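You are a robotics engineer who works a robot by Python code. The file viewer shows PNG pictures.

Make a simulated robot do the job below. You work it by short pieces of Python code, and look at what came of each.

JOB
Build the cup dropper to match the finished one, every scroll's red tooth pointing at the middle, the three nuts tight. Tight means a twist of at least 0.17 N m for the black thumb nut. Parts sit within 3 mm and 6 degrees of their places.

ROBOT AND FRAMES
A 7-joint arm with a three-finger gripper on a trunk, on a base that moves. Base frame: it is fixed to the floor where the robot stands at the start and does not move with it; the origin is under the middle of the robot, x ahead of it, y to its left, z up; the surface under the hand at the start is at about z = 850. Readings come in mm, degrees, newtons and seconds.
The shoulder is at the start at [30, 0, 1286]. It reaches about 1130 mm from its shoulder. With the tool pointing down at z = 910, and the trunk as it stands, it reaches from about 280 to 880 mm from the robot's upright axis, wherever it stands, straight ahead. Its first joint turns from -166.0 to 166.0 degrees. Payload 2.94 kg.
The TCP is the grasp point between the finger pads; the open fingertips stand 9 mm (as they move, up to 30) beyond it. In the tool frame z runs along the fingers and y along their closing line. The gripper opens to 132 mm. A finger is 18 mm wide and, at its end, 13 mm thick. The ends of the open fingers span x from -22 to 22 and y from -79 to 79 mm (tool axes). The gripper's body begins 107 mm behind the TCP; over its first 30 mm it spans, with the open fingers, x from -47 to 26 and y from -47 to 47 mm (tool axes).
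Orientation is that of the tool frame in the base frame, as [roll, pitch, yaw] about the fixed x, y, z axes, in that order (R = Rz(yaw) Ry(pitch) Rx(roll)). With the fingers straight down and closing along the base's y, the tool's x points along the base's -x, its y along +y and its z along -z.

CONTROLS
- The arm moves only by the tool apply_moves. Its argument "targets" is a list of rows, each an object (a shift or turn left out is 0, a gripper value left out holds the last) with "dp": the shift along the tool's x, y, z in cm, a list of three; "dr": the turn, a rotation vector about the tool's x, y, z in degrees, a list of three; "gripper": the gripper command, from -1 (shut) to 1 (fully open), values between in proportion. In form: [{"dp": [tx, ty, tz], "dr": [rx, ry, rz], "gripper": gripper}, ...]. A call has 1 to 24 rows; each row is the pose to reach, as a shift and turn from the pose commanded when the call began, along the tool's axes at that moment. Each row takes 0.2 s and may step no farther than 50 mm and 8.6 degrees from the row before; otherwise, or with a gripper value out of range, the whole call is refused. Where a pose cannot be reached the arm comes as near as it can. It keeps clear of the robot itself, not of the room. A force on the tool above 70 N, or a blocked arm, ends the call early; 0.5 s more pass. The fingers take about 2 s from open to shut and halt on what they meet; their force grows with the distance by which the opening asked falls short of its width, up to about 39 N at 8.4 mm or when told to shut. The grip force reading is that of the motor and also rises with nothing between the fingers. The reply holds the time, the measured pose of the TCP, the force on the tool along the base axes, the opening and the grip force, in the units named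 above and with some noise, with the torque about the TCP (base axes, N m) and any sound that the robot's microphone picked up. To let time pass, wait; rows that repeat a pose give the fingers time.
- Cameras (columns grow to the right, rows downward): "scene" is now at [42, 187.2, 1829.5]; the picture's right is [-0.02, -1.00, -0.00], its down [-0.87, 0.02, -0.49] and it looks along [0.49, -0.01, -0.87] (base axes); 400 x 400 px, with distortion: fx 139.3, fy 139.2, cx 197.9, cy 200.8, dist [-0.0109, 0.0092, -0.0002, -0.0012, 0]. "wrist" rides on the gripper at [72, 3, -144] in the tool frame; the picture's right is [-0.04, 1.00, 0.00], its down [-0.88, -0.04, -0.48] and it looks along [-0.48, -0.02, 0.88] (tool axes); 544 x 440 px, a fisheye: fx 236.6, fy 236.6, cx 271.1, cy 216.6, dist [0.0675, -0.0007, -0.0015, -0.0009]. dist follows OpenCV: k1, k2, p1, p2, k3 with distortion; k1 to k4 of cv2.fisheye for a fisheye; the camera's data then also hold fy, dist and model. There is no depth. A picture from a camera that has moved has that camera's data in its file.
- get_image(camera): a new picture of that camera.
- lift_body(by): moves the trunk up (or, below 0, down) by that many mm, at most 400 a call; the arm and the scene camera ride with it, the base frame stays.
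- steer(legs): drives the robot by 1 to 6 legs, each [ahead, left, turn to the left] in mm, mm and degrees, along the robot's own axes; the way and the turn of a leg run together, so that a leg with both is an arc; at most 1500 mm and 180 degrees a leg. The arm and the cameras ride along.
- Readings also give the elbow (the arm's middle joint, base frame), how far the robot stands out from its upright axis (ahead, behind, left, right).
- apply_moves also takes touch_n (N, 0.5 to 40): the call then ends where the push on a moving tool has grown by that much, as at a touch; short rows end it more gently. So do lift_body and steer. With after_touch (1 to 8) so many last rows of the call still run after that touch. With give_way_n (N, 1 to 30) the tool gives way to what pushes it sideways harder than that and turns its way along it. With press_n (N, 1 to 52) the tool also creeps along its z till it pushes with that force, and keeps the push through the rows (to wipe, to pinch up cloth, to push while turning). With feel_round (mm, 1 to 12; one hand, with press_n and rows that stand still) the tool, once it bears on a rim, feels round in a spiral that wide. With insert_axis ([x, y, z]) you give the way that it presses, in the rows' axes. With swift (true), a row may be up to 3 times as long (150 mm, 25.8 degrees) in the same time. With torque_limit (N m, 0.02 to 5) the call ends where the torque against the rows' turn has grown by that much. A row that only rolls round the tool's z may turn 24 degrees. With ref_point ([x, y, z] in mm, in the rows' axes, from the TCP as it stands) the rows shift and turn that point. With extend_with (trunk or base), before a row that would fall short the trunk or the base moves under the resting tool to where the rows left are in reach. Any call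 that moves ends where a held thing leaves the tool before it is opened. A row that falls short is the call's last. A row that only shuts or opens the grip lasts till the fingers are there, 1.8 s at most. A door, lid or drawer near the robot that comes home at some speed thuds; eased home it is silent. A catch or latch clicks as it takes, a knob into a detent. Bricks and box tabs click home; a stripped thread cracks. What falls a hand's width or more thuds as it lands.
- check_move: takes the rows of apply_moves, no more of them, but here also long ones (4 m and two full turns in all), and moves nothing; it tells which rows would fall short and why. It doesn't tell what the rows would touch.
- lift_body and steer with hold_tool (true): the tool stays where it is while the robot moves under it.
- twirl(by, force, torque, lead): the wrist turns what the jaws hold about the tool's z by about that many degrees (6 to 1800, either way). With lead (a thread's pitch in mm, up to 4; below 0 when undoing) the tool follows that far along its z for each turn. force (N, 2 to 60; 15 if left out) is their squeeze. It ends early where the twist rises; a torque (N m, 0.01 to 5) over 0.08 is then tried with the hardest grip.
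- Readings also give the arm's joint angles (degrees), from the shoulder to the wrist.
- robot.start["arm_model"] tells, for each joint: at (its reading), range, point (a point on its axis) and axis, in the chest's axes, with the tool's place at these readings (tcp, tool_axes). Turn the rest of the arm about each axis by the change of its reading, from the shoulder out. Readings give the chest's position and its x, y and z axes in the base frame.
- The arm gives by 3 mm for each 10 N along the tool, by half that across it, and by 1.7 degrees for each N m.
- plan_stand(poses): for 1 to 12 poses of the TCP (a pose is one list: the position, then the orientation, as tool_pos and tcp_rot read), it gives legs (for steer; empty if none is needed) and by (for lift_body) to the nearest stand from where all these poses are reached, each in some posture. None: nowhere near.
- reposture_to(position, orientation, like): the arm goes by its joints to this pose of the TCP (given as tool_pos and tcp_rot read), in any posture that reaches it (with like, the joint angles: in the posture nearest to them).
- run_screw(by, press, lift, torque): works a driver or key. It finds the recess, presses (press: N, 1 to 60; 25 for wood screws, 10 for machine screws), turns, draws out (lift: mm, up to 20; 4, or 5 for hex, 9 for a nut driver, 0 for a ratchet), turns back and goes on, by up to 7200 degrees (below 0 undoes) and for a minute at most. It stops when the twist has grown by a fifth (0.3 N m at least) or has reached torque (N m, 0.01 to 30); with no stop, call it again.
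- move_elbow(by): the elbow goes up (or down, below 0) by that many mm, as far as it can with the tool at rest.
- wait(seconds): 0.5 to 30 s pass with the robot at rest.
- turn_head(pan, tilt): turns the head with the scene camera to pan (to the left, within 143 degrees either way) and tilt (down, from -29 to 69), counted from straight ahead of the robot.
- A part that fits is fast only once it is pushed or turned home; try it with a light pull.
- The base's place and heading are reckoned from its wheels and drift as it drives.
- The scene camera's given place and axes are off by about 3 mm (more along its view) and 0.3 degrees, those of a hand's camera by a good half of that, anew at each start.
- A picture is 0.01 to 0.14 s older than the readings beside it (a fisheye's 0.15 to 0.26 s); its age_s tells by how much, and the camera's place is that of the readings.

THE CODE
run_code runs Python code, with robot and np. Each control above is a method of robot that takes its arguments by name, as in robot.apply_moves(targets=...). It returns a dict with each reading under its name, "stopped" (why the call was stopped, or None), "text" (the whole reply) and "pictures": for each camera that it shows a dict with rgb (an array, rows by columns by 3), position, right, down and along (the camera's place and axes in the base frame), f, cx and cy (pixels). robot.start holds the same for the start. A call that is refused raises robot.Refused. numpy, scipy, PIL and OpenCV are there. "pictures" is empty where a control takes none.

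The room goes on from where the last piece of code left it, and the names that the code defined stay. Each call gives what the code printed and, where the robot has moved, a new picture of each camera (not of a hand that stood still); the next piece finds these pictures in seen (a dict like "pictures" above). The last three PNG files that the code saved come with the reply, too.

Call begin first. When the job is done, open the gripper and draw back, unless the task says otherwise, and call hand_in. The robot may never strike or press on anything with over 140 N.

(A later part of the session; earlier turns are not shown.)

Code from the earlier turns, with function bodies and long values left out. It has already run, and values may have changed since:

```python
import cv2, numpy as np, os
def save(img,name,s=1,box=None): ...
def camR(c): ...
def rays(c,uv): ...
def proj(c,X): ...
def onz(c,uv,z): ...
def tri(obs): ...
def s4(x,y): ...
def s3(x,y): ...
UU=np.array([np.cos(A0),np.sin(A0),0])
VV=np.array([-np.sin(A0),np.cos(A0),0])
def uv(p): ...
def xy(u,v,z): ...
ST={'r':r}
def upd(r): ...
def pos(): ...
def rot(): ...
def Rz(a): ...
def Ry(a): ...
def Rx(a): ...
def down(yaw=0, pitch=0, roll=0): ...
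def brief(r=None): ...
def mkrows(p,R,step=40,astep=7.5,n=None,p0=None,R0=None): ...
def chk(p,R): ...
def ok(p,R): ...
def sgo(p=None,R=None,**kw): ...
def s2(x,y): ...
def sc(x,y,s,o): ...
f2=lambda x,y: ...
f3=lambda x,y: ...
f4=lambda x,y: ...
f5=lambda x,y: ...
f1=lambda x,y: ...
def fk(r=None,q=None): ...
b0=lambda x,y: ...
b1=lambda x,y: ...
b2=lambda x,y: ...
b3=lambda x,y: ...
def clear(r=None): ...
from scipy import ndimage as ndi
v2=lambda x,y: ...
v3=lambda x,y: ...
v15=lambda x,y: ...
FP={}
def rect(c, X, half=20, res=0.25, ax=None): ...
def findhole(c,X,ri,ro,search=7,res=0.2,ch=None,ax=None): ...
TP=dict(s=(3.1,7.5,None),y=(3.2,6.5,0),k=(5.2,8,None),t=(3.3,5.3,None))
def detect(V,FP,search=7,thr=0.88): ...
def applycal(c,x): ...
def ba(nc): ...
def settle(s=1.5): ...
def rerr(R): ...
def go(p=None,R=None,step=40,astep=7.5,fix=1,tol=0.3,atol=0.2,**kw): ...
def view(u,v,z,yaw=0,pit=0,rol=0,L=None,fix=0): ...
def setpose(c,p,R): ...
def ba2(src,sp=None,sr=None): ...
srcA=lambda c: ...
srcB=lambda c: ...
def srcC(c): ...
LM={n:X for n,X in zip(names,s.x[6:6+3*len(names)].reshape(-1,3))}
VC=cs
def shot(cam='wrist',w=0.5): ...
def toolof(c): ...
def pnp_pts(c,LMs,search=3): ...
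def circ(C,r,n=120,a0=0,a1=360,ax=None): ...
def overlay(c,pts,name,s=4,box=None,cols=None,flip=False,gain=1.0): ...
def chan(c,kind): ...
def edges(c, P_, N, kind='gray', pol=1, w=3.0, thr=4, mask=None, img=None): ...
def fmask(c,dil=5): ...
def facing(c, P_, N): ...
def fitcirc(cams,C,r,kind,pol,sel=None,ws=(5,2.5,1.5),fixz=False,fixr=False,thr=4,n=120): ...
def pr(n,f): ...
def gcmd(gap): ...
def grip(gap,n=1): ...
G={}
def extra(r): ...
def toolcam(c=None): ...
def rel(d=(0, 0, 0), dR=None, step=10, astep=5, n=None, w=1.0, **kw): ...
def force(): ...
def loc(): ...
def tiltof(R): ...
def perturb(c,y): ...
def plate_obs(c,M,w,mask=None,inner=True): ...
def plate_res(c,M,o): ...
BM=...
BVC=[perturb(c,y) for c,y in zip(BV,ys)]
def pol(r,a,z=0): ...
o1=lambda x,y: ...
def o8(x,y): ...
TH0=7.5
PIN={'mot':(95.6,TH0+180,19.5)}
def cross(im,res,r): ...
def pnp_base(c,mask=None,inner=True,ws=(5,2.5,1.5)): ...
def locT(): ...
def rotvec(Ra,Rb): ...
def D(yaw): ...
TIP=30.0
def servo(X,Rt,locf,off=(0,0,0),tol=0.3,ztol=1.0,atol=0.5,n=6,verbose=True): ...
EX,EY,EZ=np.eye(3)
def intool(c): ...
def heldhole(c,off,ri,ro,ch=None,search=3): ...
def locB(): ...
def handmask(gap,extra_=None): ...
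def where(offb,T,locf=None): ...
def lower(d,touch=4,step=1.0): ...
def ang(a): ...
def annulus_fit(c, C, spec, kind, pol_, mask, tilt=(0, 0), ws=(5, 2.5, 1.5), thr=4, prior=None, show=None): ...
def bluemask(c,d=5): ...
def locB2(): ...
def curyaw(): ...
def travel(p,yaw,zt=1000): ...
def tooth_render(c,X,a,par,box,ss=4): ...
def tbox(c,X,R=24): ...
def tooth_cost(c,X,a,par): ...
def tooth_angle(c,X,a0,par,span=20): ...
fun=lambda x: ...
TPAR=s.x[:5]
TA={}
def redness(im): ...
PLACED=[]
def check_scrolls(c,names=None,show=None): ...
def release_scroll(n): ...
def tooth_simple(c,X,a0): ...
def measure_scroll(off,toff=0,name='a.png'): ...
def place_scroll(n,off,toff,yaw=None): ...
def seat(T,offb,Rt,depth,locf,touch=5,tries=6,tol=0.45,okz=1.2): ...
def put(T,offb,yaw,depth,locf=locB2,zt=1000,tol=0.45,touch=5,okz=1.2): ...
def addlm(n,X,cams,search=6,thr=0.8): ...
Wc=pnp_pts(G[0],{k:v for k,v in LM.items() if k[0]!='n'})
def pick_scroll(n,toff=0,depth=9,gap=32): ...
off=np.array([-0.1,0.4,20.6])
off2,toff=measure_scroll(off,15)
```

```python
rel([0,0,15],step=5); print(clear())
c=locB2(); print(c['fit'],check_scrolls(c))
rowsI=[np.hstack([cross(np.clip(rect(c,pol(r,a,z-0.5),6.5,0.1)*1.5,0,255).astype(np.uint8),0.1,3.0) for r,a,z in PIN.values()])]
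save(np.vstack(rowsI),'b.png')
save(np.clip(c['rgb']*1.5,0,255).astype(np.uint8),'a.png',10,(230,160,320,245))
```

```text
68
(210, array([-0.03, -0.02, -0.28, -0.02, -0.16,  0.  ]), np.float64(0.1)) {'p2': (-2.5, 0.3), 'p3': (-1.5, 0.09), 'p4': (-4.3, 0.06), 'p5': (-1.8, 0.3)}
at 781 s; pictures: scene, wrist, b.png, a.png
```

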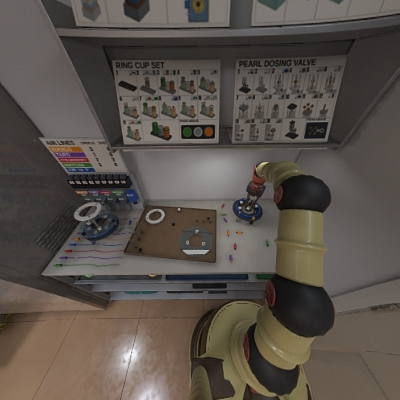

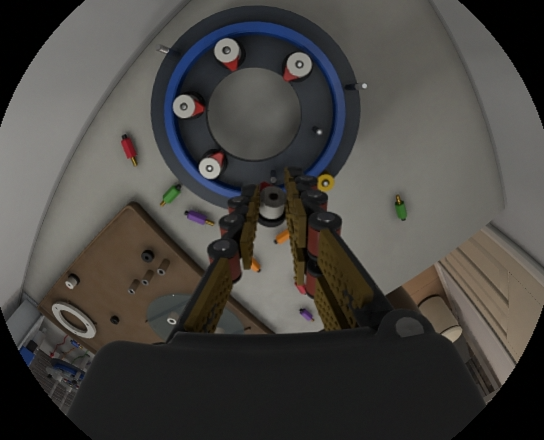

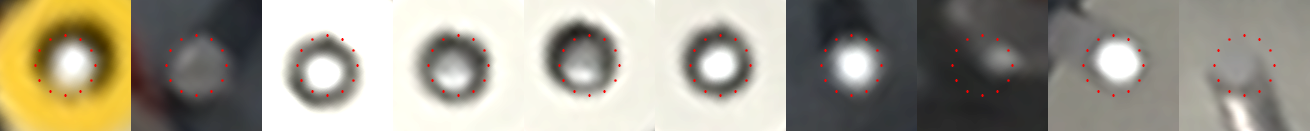

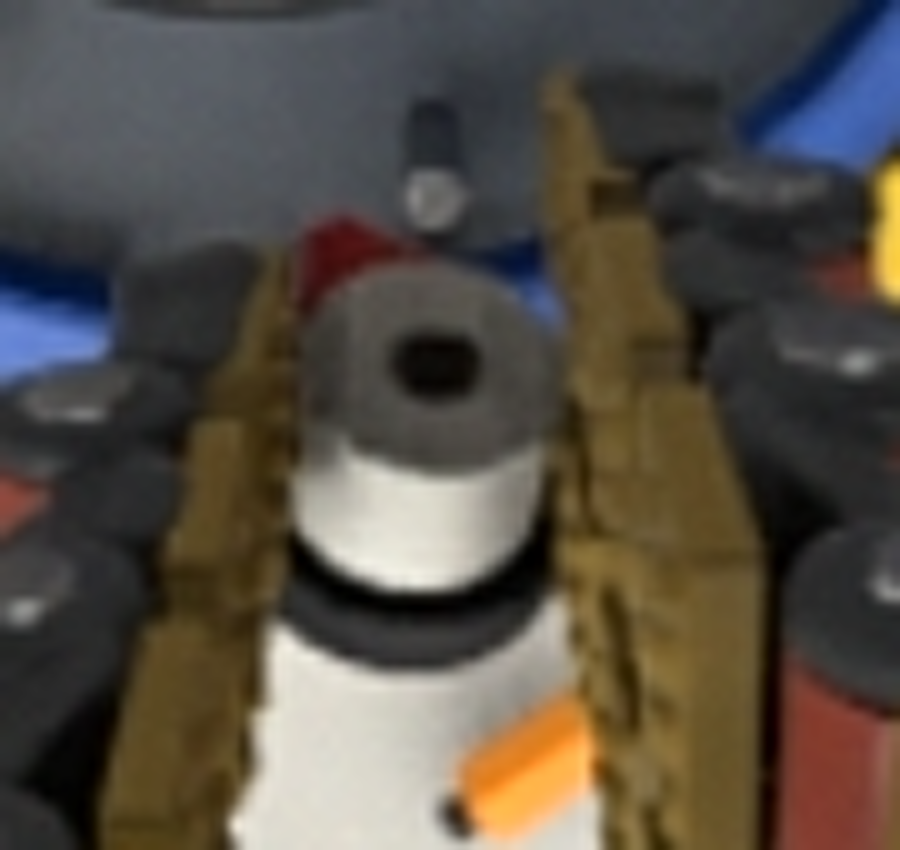

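```python
sgo(xy(600,-330,1020),D(142.5),fix=0,step=20)
sgo(xy(560,120,1020),D(170),fix=0,step=30); brief()
Rp=down(14.5+175,45)
sgo(xy(560,170,960),Rp,fix=0,step=20,astep=4); brief()
c=shot(); save(np.clip(c['rgb']*1.3,0,255).astype(np.uint8),'a.png',8,(230,160,320,245))
```

```text
tool_pos=[511.4, 259.0, 1017.0] tcp_rot=[-179.8, 0.2, 4.3] wrist_force=[1.1, -0.2, -0.2] ft_torque=[-0.01, 0.0, 0.03] finger_gap=20.9 grasp_force=23.4 joint angles=[-32.7, 17.0, 24.8, 78.8, 0.4, 59.2, -137.6]
tool_pos=[500.6, 303.8, 963.2] tcp_rot=[179.7, -45.1, 9.8] wrist_force=[-0.7, 0.3, 0.1] ft_torque=[0.0, -0.01, -0.01] finger_gap=20.9 grasp_force=23.9 joint angles=[-50.0, 2.0, 51.9, 83.9, -73.7, 37.0, -65.3]
at 793 s; pictures: scene, wrist, a.png
```

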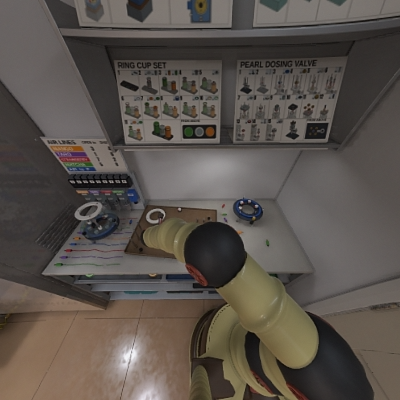

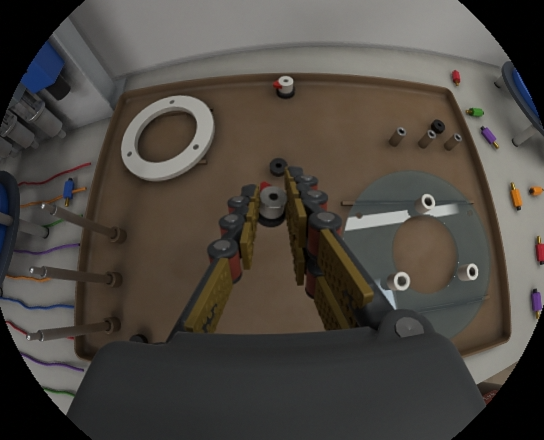

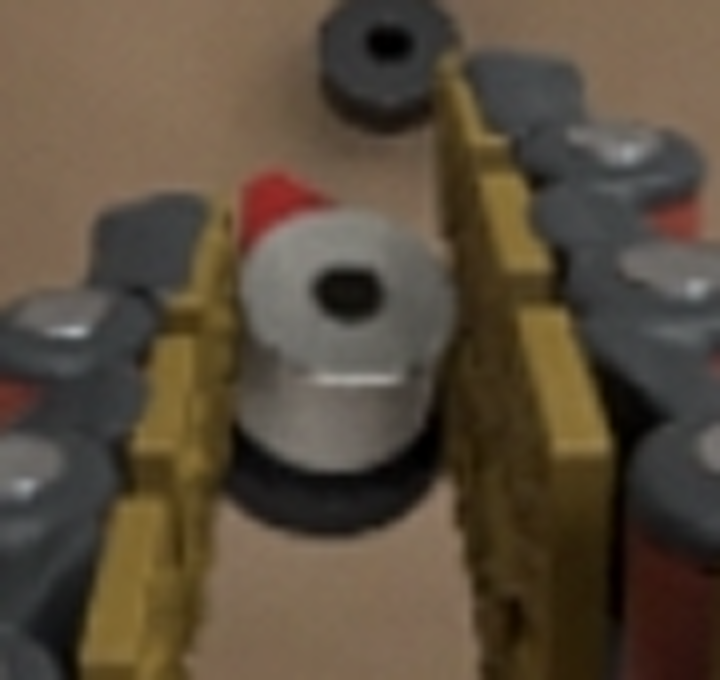

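```python
sgo(xy(560,170,910),Rp,fix=0,step=10)
print(lower(24,touch=2.5)); brief(); print(force())
print(grip(24)); print(grip(34))
c=shot(); save(np.clip(c['rgb']*1.3,0,255).astype(np.uint8),'a.png',8,(230,160,320,245))
rel([0,0,50],step=5,touch_n=3); c=locT(); print(c.get('fit'))
save(np.clip(c['rgb']*1.3,0,255).astype(np.uint8),'b.png',6,(210,170,340,300))
```

```text
> stopped in row 12: the force on the tool changed by as much as was asked; the commanded pose now lies on the row's line, as far along as the tool got
stopped in row 12: the force on the tool changed by as much as was asked; the commanded pose now lies on the row's line, as far along as the tool got
tool_pos=[498.0, 306.1, 897.7] tcp_rot=[179.7, -45.1, 9.8] wrist_force=[0.0, 0.1, -0.3] ft_torque=[-0.01, -0.01, 0.0] finger_gap=20.9 grasp_force=22.9 joint angles=[-50.3, 5.9, 57.5, 79.8, -80.7, 36.0, -56.3]
[ 0.41  0.54 -0.41]
(23.7, 0.1)
(34.5, 0.0)
(12, array([-1.17,  0.53,  0.25, -0.03, -0.06,  0.01]), np.float64(0.09))
at 808 s; pictures: scene, wrist, a.png, b.png
```

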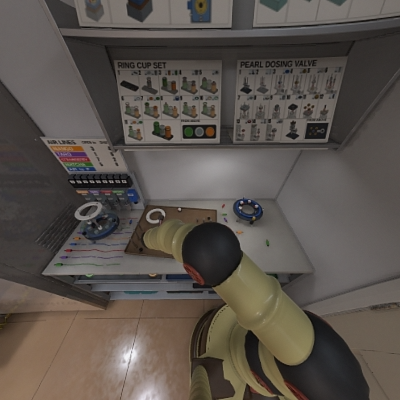

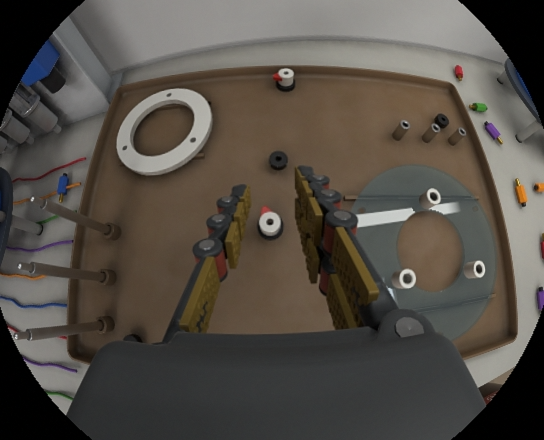

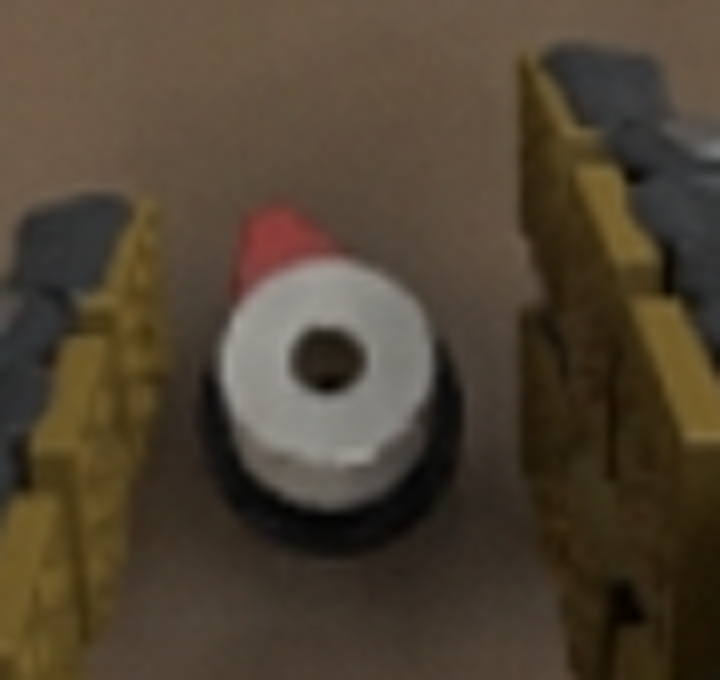

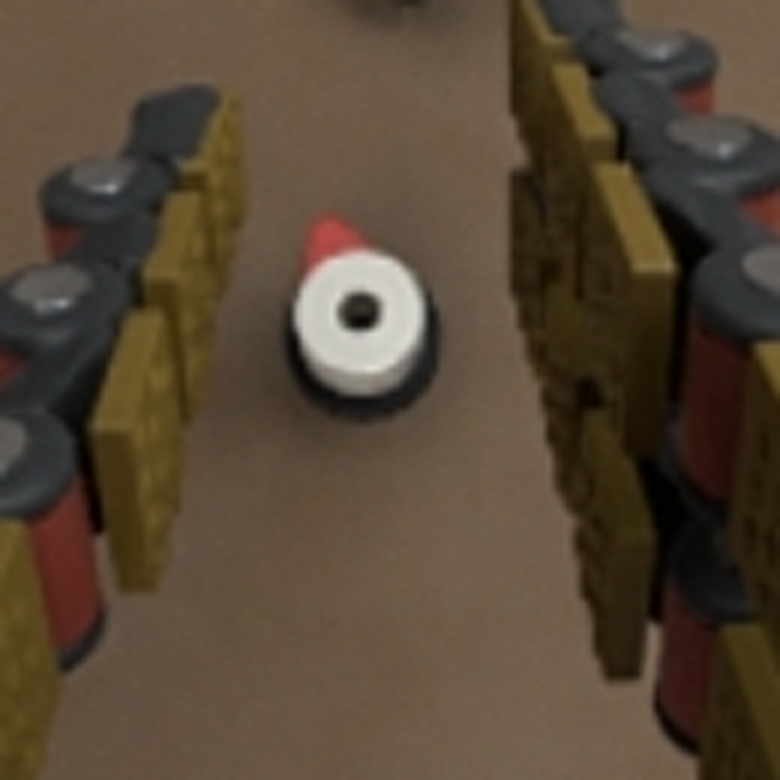

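```python
X=onz(c,sc(359,312,6,(210,170)),877.1)[0]; cams=[c]
sgo(xy(560,170,1000),Rp,fix=0); sgo(xy(580,150,1000),D(170),fix=0)
grip(90)
for a in [(570,170,930,170),(570,170,930,90)]:
    cams.append(pnp_pts(view(*a,L=[]),LM)); print(cams[-1].get('fit'))
Ys=[findhole(k,X,3.2,7.5,4) for k in cams]; print([(uv(Y),round(s_,2)) for Y,s_ in Ys])
LM['s0']=np.mean([Y for Y,s_ in Ys],0)
rs=[tooth_angle(k,LM['s0'],13,TPAR) for k in cams]; print(rs)
TA['s0']=float(np.mean([a for a,e in rs])); print(TA['s0'])
```

```text
(8, array([-0.05,  0.16,  0.65,  0.07,  0.05, -0.12]), np.float64(0.06))
(6, array([0.36, 0.05, 0.27, 0.07, 0.07, 0.04]), np.float64(0.1))
[(array([570.23, 171.2 , 877.1 ]), 0.99), (array([570.41, 171.49, 877.1 ]), 0.99), (array([570.38, 171.18, 877.1 ]), 0.98)]
[(np.float64(13.901517606595226), np.float64(0.34886849459937297)), (np.float64(15.355008692594613), np.float64(0.09343637648037077)), (np.float64(12.655985955454156), np.float64(0.065666878863065))]
13.970837418214664
at 822 s; pictures: scene, wrist
```

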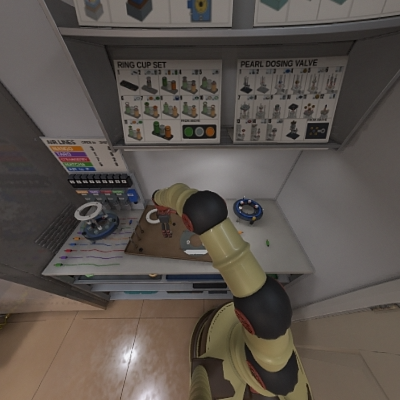

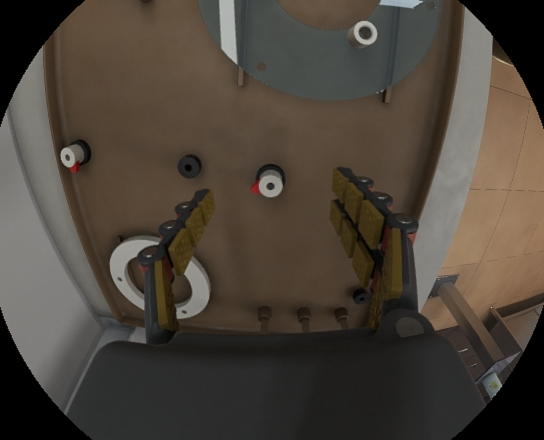

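```python
def blob(c,X,R=5.0,res=0.1):
    im=rect(c,X,R,res).astype(np.float32).min(2); n=im.shape[0]; a=(np.arange(n)-n//2)*res; A_,B_=np.meshgrid(a,a); rr=np.hypot(A_,B_)
    hi=np.percentile(im[rr<2.2],70); lo=np.percentile(im[(rr>3.4)&(rr<5)],50)
    if hi-lo<25: return None
    m=(im>lo+0.45*(hi-lo)); lab,k=ndi.label(m); l=lab[n//2,n//2]
    if l==0: return None
    m=lab==l
    if m[rr>4.2].any(): return None
    return X-A_[m].mean()*VV-B_[m].mean()*UU
def pinang(cams,names):
    out={}
    for n in names:
        r_,a,z=PIN[n]; d=[blob(c,pol(r_,a,z-0.3)) for c in cams]; d=[Y-pol(r_,a,z) for Y in d if Y is not None]
        if d: out[n]=np.array([[Y@ang(a),Y@ang(a+90)] for Y in d]); print(n,'radial',out[n][:,0],'tang',out[n][:,1])
    return out
print('before'); _=pinang(BVC[:7],['p1','p6','sL','sR','sB'])
grip(120); travel(xy(740,-382,995),0,zt=1005); CK=[]
for a in [(740,-382,995,0),(730,-330,990,50),(740,-400,990,120),(740,-420,990,-40),(740,-360,990,-100),(790,-375,990,0)]:
    c=view(*a,L=[]); c=pnp_base(c,fmask(c,14)|bluemask(c)); CK.append(c); print(c['fit'],check_scrolls(c))
print('after'); _=pinang(CK,['p1','p6','sL','sR','sB'])
```

```text
before
p1 radial [0.15 0.38 0.4  0.49 0.43 0.26 0.42] tang [-0.23 -0.14 -0.13 -0.04 -0.18 -0.17 -0.12]
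p6 radial [-0.06  0.09  0.03  0.12  0.07 -0.15 -0.09] tang [-0.46 -0.45 -0.34 -0.41 -0.58 -0.69 -0.29]
sL radial [0.28 0.26 0.08 0.24] tang [ 0.11 -0.01  0.24 -0.04]
sR radial [-0.14  0.01] tang [-0.17 -0.41]
(213, array([-0.46, -0.18, -0.81,  0.06, -0.2 , -0.  ]), np.float64(0.09)) {'p2': (-2.9, 0.05), 'p3': (-0.1, 0.09), 'p4': (-3.9, 0.06), 'p5': (-1.9, 0.13)}
(234, array([ 0.34, -0.25, -0.07,  0.06, -0.05, -0.  ]), np.float64(0.1)) {'p2': (-2.8, 0.04), 'p3': (0.7, 0.06), 'p4': (-4.0, 0.06), 'p5': (-2.9, 0.13)}
(195, array([ 0.6 ,  0.1 , -0.5 , -0.05,  0.01, -0.01]), np.float64(0.1)) {'p2': (-3.0, 0.1), 'p3': (-0.4, 0.11), 'p4': (-4.3, 0.1), 'p5': (-1.4, 0.24)}
(226, array([-1.2 , -0.06, -1.68, -0.03, -0.34, -0.  ]), np.float64(0.09)) {'p2': (-4.0, 0.06), 'p3': (-0.4, 0.12), 'p4': (-5.4, 0.06), 'p5': (-2.9, 0.12)}
(182, array([ 0.51, -0.07, -0.06, -0.02, -0.15,  0.01]), np.float64(0.09)) {'p2': (-3.5, 0.23), 'p3': (-1.2, 0.12), 'p4': (-3.1, 0.03), 'p5': (-1.4, 0.07)}
(213, array([ 0.86, -0.03, -1.45,  0.04, -0.  ,  0.  ]), np.float64(0.08)) {'p2': (-0.7, 0.13), 'p3': (-0.8, 0.09), 'p4': (-3.2, 0.05), 'p5': (-2.6, 0.1)}
after
p1 radial [0.44 0.33 0.4  0.43 0.35 0.36] tang [0.4  0.51 0.55 0.4  0.4  0.3 ]
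p6 radial [-0.02  0.11 -0.02  0.09 -0.09  0.03] tang [ 0.11  0.33  0.35 -0.01 -0.09  0.22]
sL radial [0.33 0.19 0.28] tang [0.8 0.9 0.6]
sR radial [ 0.04 -0.01  0.03  0.1 ] tang [0.64 0.76 0.5  0.69]
at 859 s; pictures: scene, wrist
```

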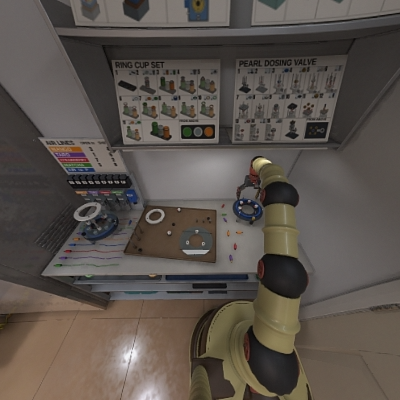

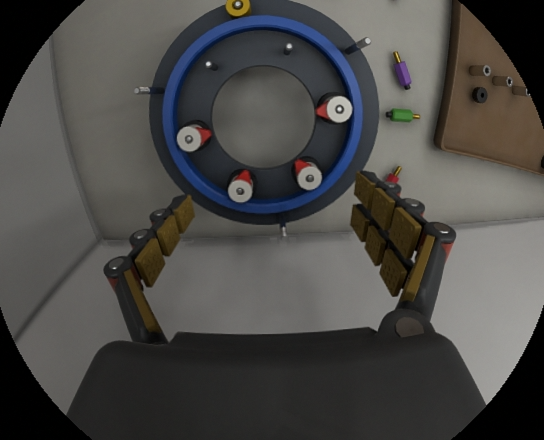

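```python
def setTH(t):
    global TH0
    d=t-TH0; TH0=t
    for n in PIN: PIN[n]=(PIN[n][0],PIN[n][1]+d,PIN[n][2])
setTH(7.87)
def teeth(cams,names=None):
    for n in (names or PLACED):
        f=fitcirc(cams,pol(62,PIN[n][1],24),10.4,'min',-1,lambda f:f<0.08,ws=(2,1.5),n=40); X=f[0]; d=uv(X-BM['C'])
        rs=[tooth_angle(c,X,PIN[n][1]+180,TPAR) for c in cams]; g=np.array([a-PIN[n][1]-180 for a,e in rs if a is not None and e<0.16])
        print(n,'centre',uv(X-pol(62,PIN[n][1],24)),round(f[1],2),'tooth',g.round(1),'mean',g.mean().round(1))
teeth(CK)
```

```text
p2 centre [-0.26  0.14 -0.26] 10.51 tooth [ 0.2  0.3 -0.2 -1.   2. ] mean 0.3
p3 centre [-0.13 -0.26 -0.09] 10.58 tooth [ 0.8  1.6  0.5  0.5 -0.1  0.2] mean 0.6
p4 centre [0.34 0.46 0.2 ] 10.5 tooth [ 0.7  0.5 -0.1 -0.8  0.7  1.3] mean 0.4
p5 centre [-0.01  0.39 -0.05] 10.51 tooth [-0.1 -1.1 -1.2  0.4 -0.9] mean -0.6
at 859 s; pictures: none, as the robot has not moved
```

```python
sgo(xy(720,-300,1005),D(0),fix=0)
off,toff=pick_scroll('s0',toff=15)
```

```text
before [-0.38  0.26 21.34] (9, array([-0.47,  0.22,  0.5 ,  0.  , -0.07, -0.02]), np.float64(0.1))
grip (19.5, 18.7)
held [-0.51  0.28 21.35] 0.94 tooth offset 10.2 F [ 0.04 -0.17  0.26] gap 19.5
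at 894 s; pictures: scene, wrist, a.png
```

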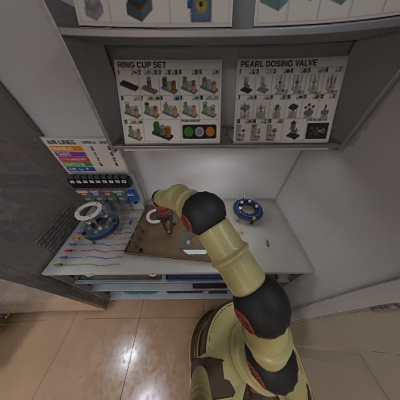

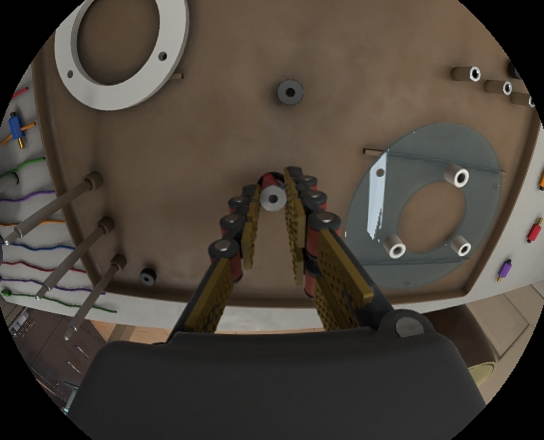

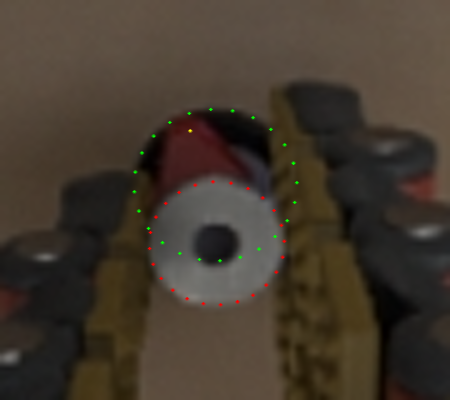

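```python
def place_scroll(n,off,toff,yaw=None):
    offb=off+24*EZ; yaw=PIN[n][1]-toff if yaw is None else yaw
    e=put(pol(*PIN[n]),offb,yaw,23.5,zt=1020)
    if e[2]>1.2: print('NOT SEATED'); return False
    release_scroll(n); return True
place_scroll('p1',off,13)
```

```text
clear 84 [12.2, 23.7, 22.9, 73.6, 0.3, 59.6, -157.3]
  > stopped in row 8: the force on the tool changed by as much as was asked; the commanded pose now lies on the row's line, as far along as the tool got
   part-target [ 0.57  0.03 21.67] F [-0.03  0.2   0.03] Tq [-0.01, 0.0, -0.01] gap 19.5 187
   part-target [-0.3   0.28 -0.45] F [0.4  0.61 0.9 ] Tq [0.02, 0.0, 0.0] gap 19.5 176
teeth {'p2': (-0.3, 0.26), 'p3': (-0.1, 0.09), 'p4': (-2.9, 0.07), 'p5': (-1.5, 0.24), 'p1': (0.1, 0.08)}
ring [-0.43 -0.83 13.81]
at 931 s; pictures: scene, wrist, b.png
```

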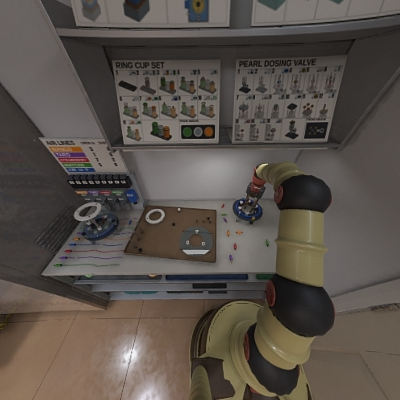

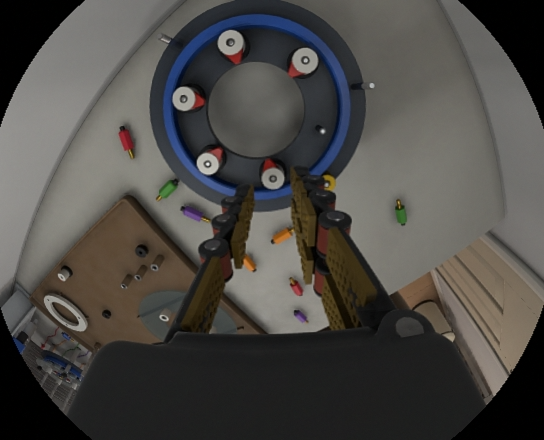

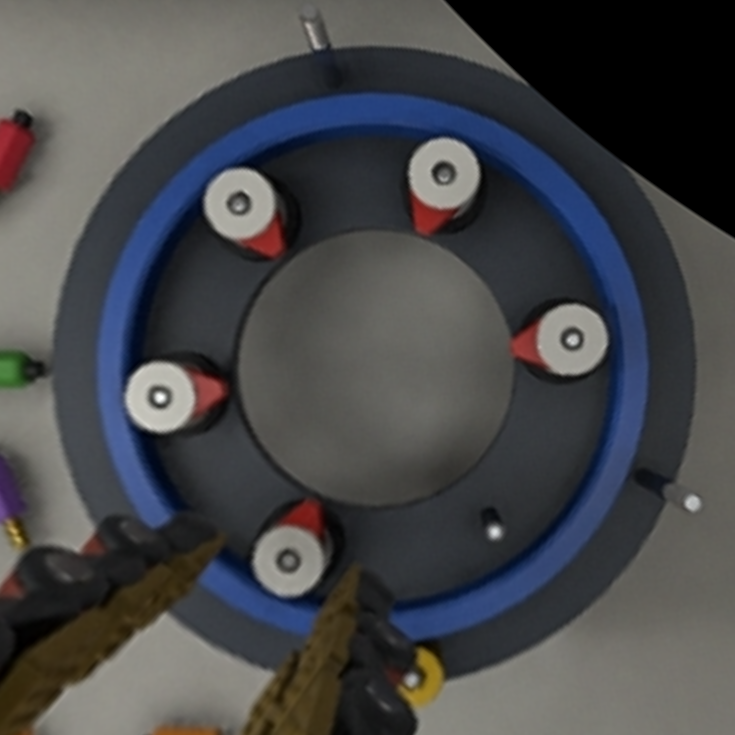

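```python
off,toff=pick_scroll('s4',depth=5,gap=28)
```

```text
before [ 0.02 -0.61 25.33] (7, array([-0.05,  0.24,  0.55,  0.02, -0.09,  0.03]), np.float64(0.09))
grip (19.0, 19.0)
held [-0.31  0.26 25.46] 0.92 tooth offset -0.5 F [ 0.33 -0.14  0.04] gap 19.0
at 957 s; pictures: scene, wrist, a.png
```

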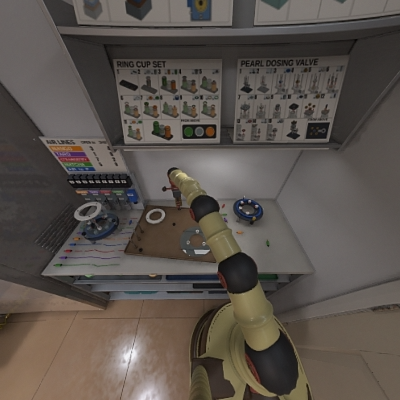

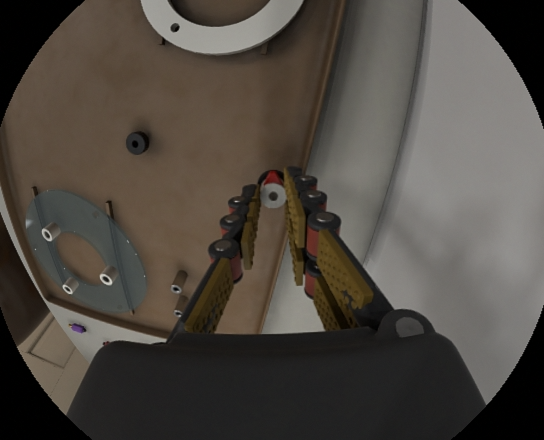

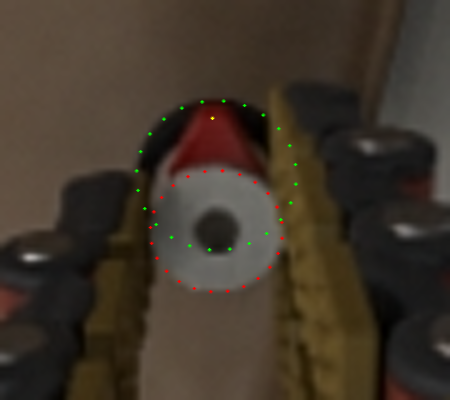

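```python
yaw=curyaw(); sgo(xy(720,90,925),D(yaw),fix=0,step=15)
lower(14,step=2); lower(14,touch=2.5); grip(30)
c=locT(); p,R=toolof(c); Y,s_=findhole(c,np.r_[(p+R@off)[:2],877.1],3.2,7.5,4); print(uv(Y),s_,uv(p),c.get('fit'))
c=servo(Y+[0,0,TIP-9],D(yaw),locT,tol=0.6,verbose=False); p,R=toolof(c); off=R.T@(Y-p); print(off)
print(grip(14)); c=locT(); p,R=toolof(c); off[2]=(off[2]+(R.T@(Y-p))[2])/2
rel([0,0,25],step=5); off,toff=measure_scroll(off)
```

```text
> stopped in row 12: the force on the tool changed by as much as was asked; the commanded pose now lies on the row's line, as far along as the tool got
[721.73  90.46 877.1 ] 0.9838948845863342 [721.6   90.28 901.44] (5, array([ 0.14, -0.64,  0.92, -0.03, -0.02,  0.06]), np.float64(0.04))
[ 0.16 -0.03 21.04]
(19.0, 19.5)
held [ 0.14  0.42 20.99] 0.97 tooth offset -0.8 F [-0.02 -0.32 -0.28] gap 19.0
at 976 s; pictures: scene, wrist, a.png
```

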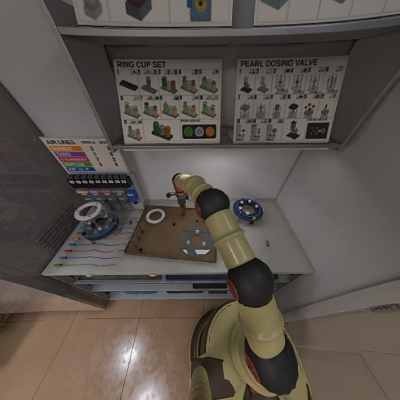

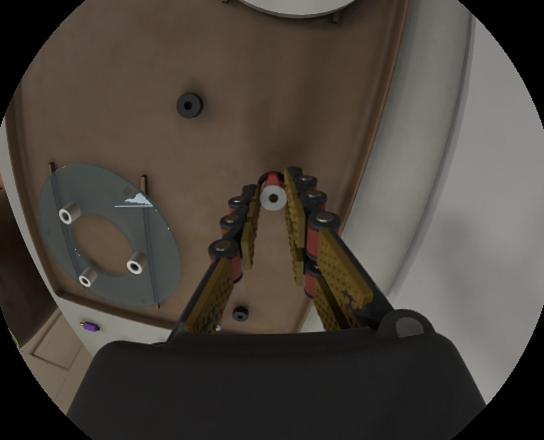

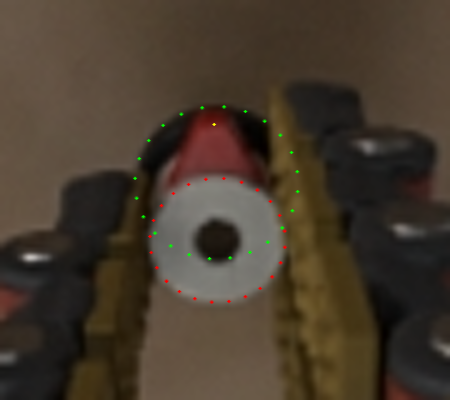

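```python
place_scroll('p6',off,-0.5)
```

```text
clear 82 [16.9, 27.2, 21.9, 69.3, 0.0, 61.3, 124.4]
   part-target [ 0.42  0.23 -0.06] F [-2.28 -1.14  3.91] Tq [-0.01, 0.01, -0.02] gap 19.0 181
teeth {'p2': (1.5, 0.49), 'p3': (0.6, 0.11), 'p4': (-1.8, 0.06), 'p5': (-0.8, 0.12), 'p1': (-1.0, 0.13), 'p6': (-0.2, 0.12)}
ring [-0.31 -0.87 13.78]
at 1006 s; pictures: scene, wrist, b.png
```

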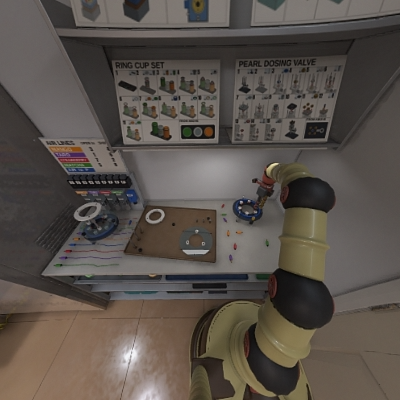

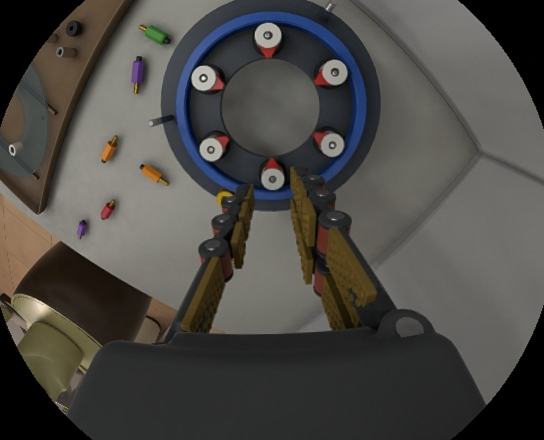

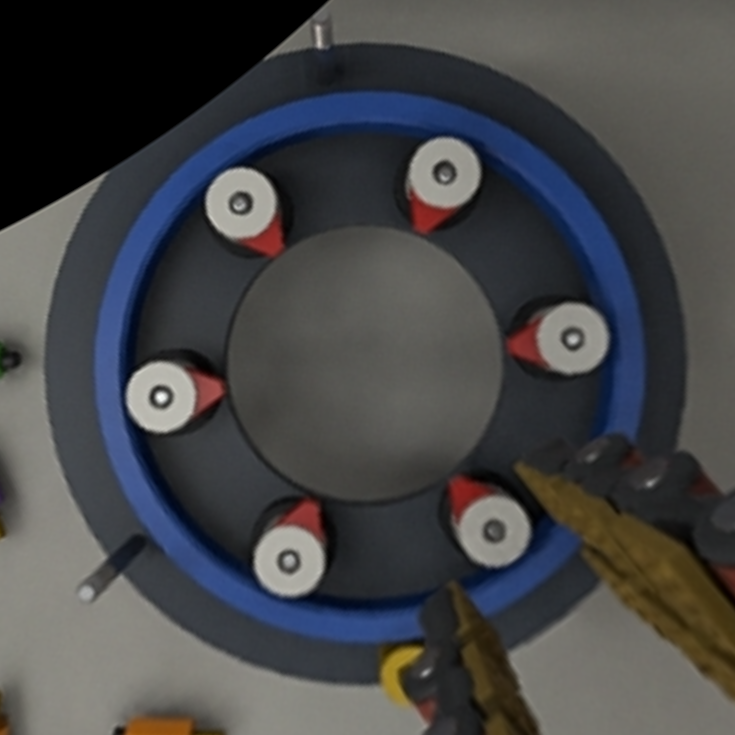

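```python
ims=[]
for c in [BVC[1],BVC[3],BVC[5],CK[5]]:
    im=rect(c,xy(860,-380,850.5),150,0.5); im=np.clip(im*1.3,0,255).astype(np.uint8)
    for u in range(800,1000,20):
        y=int(300-(u-860)/0.5); cv2.line(im,(0,y),(25,y),(255,0,0),1); cv2.putText(im,str(u),(28,y+4),0,0.4,(255,0,0),1)
    ims.append(im)
save(np.vstack([np.hstack(ims[:2]),np.hstack(ims[2:])]),'a.png')
```

```text
at 1006 s; pictures: a.png
```

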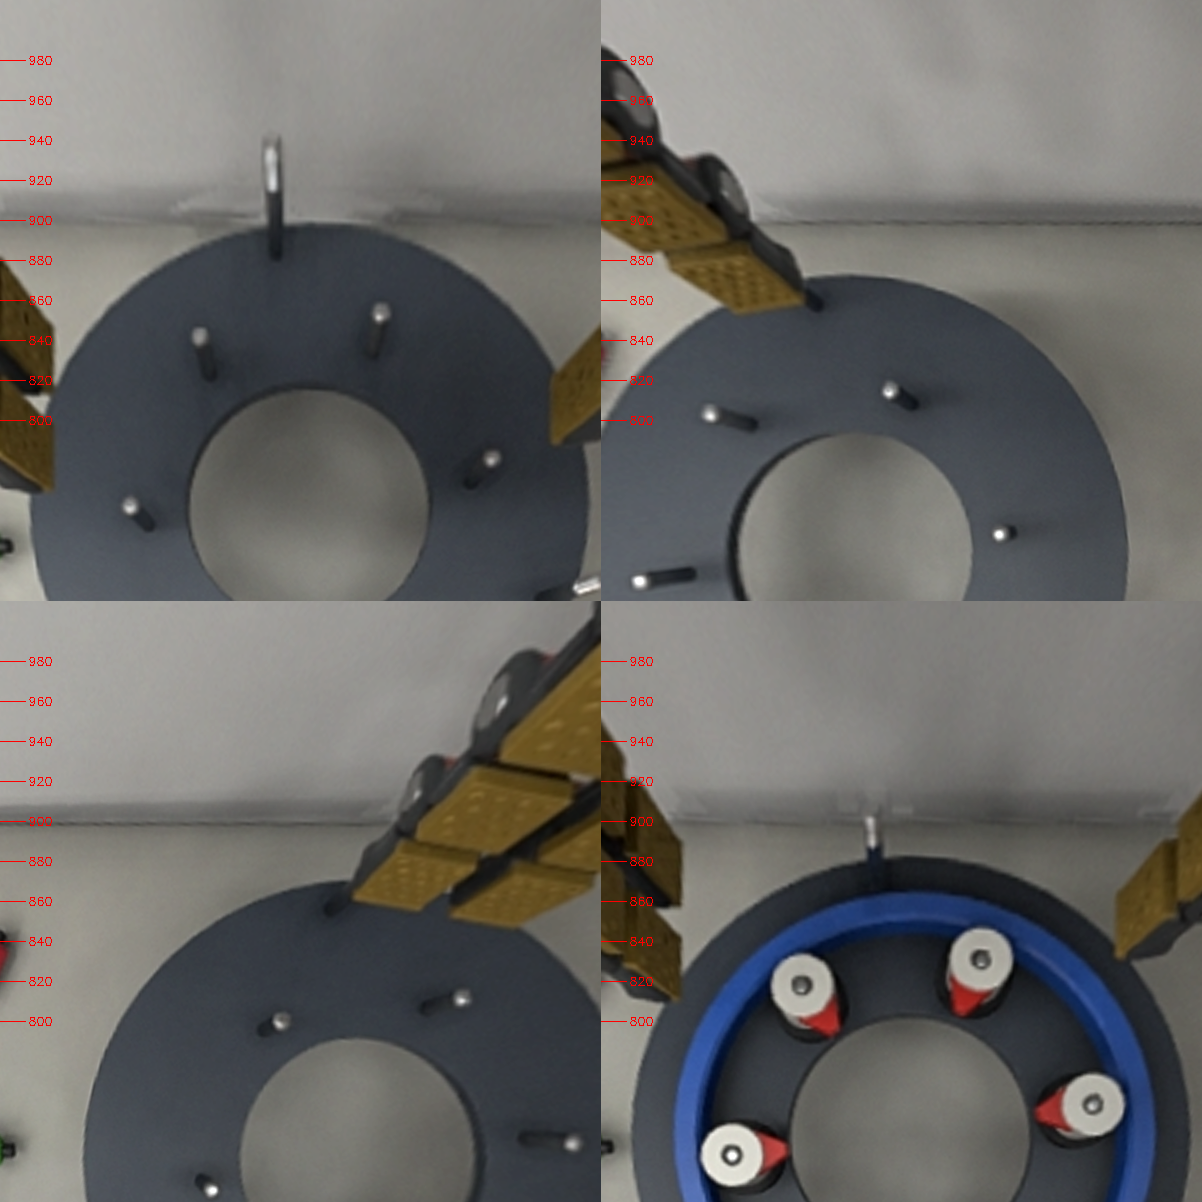

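```python
travel(xy(560,-300,1020),-60,zt=1015)
travel(xy(430,-120,1180),0,zt=1020); grip(24)
r=upd(robot.turn_head(pan=-15,tilt=40))
HS=[]
for yaw in [0,45,90,135]:
    sgo(xy(380,-120,1300),D(yaw),fix=0); HS.append(shot('scene'))
brief()
ims=[]
for c in HS:
    q=proj(c,c['tp']+[0,0,130])[0].astype(int); b=(q[0]-50,q[1]-60,q[0]+50,q[1]+60)
    ims.append(overlay(c,[circ(c['tp']+[0,0,z],66,60)[0] for z in (110,170)],None,4,b,gain=1.6))
save(np.hstack(ims),'a.png')
```

```text
tool_pos=[397.8, -20.3, 1299.9] tcp_rot=[179.9, 0.1, -30.7] wrist_force=[0.1, -0.4, 1.0] ft_torque=[-0.02, -0.01, 0.0] finger_gap=23.6 grasp_force=0.0 joint angles=[-15.5, -19.6, 14.2, 98.2, 0.1, 87.2, -119.6]
at 1034 s; pictures: scene, wrist, a.png
```

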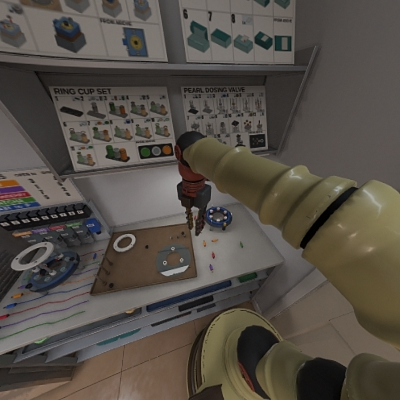

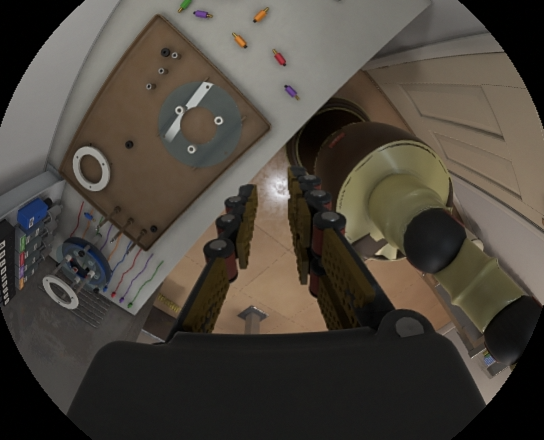

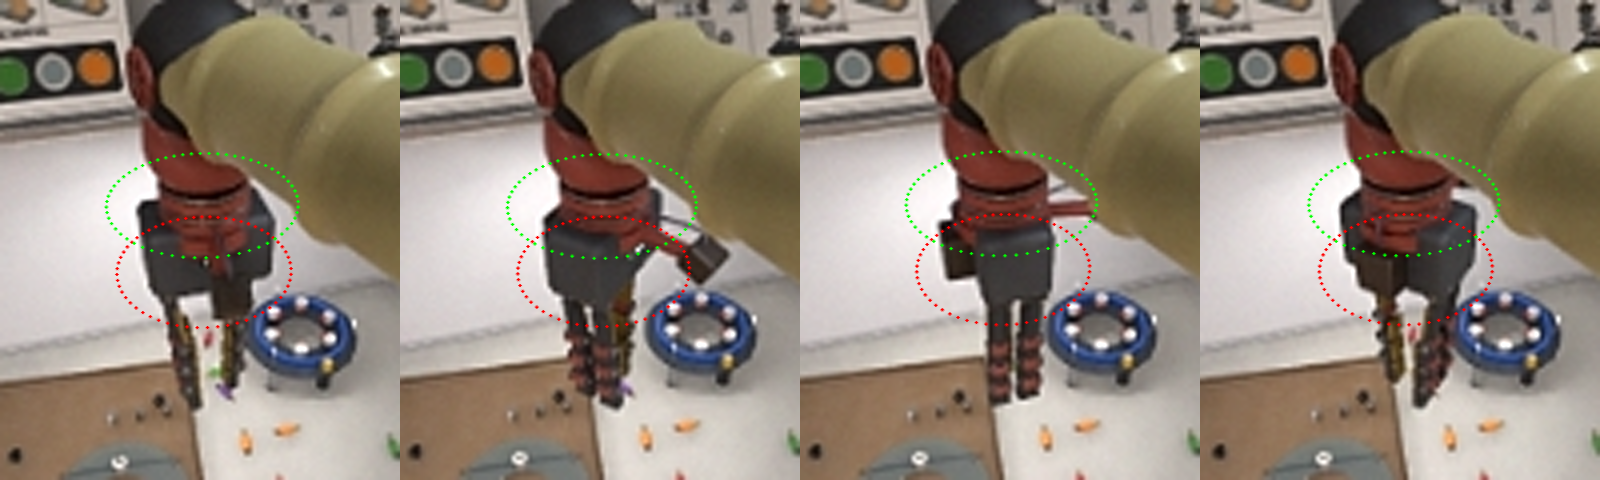

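```python
r=upd(robot.turn_head(pan=0,tilt=45))
sgo(xy(430,-120,1150),D(60),fix=0); sgo(xy(520,-60,1020),D(0),fix=0)
def pick_round(n,yaw,depth,gap,ask,rad,H,ri,ro,lift=25,name='a.png'):
    X=LM[n].copy()
    grip(gap); travel(X+[0,0,TIP+8],yaw,zt=1005)
    servo(X+[0,0,TIP+8],D(yaw),locT,tol=1.0,ztol=2,verbose=False)
    if lower(7+depth,step=2): raise RuntimeError('touch')
    c=servo(X+[0,0,TIP-depth],D(yaw),locT,tol=0.5,verbose=False); p,R=toolof(c); off=R.T@(X-p); print('before',off,c.get('fit'))
    print('grip',grip(ask)); del LM[n]
    c=locT(); p,R=toolof(c); off[2]=(off[2]+(R.T@(X-p))[2])/2
    rel([0,0,lift],step=5); return measure_round(off,rad,H,ri,ro,name)
def measure_round(off,rad,H,ri,ro,name='a.png',rb=None):
    c=shot(); o2,s_=heldhole(c,off,ri,ro,search=2.5); print('held',o2,round(s_,2),'F',force(),'gap',ST['r']['finger_gap'])
    if o2 is None or s_<0.7: o2=off
    overlay(intool(c),[circ(o2,rad,24,ax=(EX,EY))[0],circ(o2+H*EZ,rb or rad,24,ax=(EX,EY))[0]],name,9,(240,160,310,225),gain=1.5)
    return o2
off=pick_round('t3',0,11,26,6,6.5,28,3.5,5.8)
```

```text
before [-0.41  0.33 19.02] (8, array([-0.39, -0.47, -0.4 ,  0.02, -0.  , -0.06]), np.float64(0.13))
grip (12.0, 22.1)
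held [ 0.1   0.52 19.06] 0.75 F [-0.19  0.31 -0.38] gap 12.0
at 1061 s; pictures: scene, wrist, a.png
```

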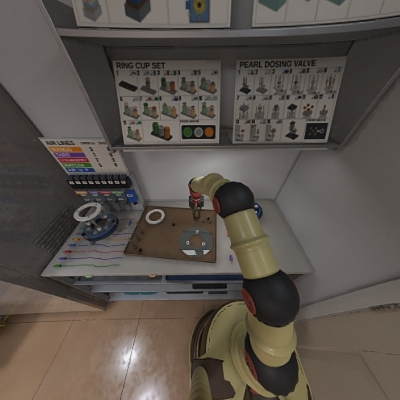

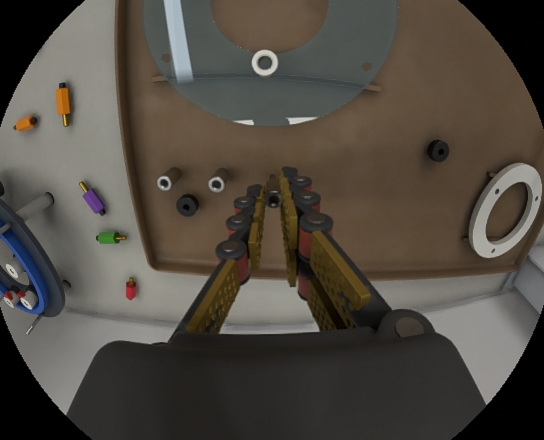

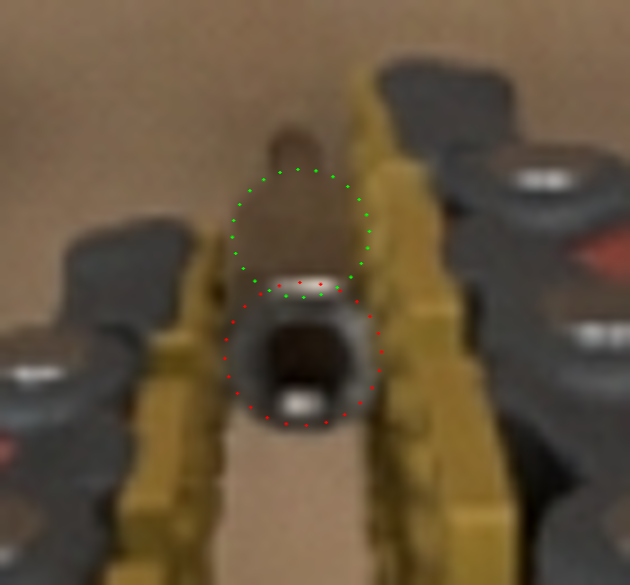

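```python
off=np.array([-0.1,0.5,19.06]); offb=off+28*EZ
e=put(pol(*PIN['sB']),offb,PIN['sB'][1],45.3,zt=1019)
```

```text
clear 57 [10.7, 53.3, 7.3, 38.8, -0.2, 80.3, -18.9]
   part-target [ 0.52 -0.04 -0.24] F [-3.08 -0.46  4.02] Tq [-0.04, 0.05, 0.03] gap 12.0 174
at 1090 s; pictures: scene, wrist
```

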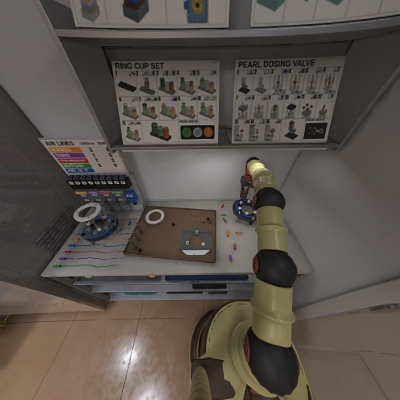

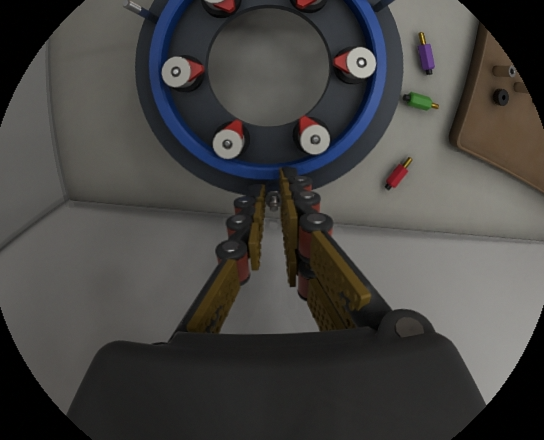

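```python
grip(22); rel([0,0,42],step=6,touch_n=5); c=locB2(); save(c['rgb'],'b.png',5,(220,130,330,230))
off=pick_round('t2',0,11,26,6,6.5,28,3.5,5.8)
```

```text
before [ 0.09 -0.15 19.05] (5, array([ 0.66,  0.27,  0.14,  0.02, -0.04, -0.05]), np.float64(0.13))
grip (12.4, 21.0)
held [ 0.21  0.76 19.09] 0.59 F [-0.11  0.02  0.03] gap 12.4
at 1117 s; pictures: scene, wrist, b.png, a.png
```

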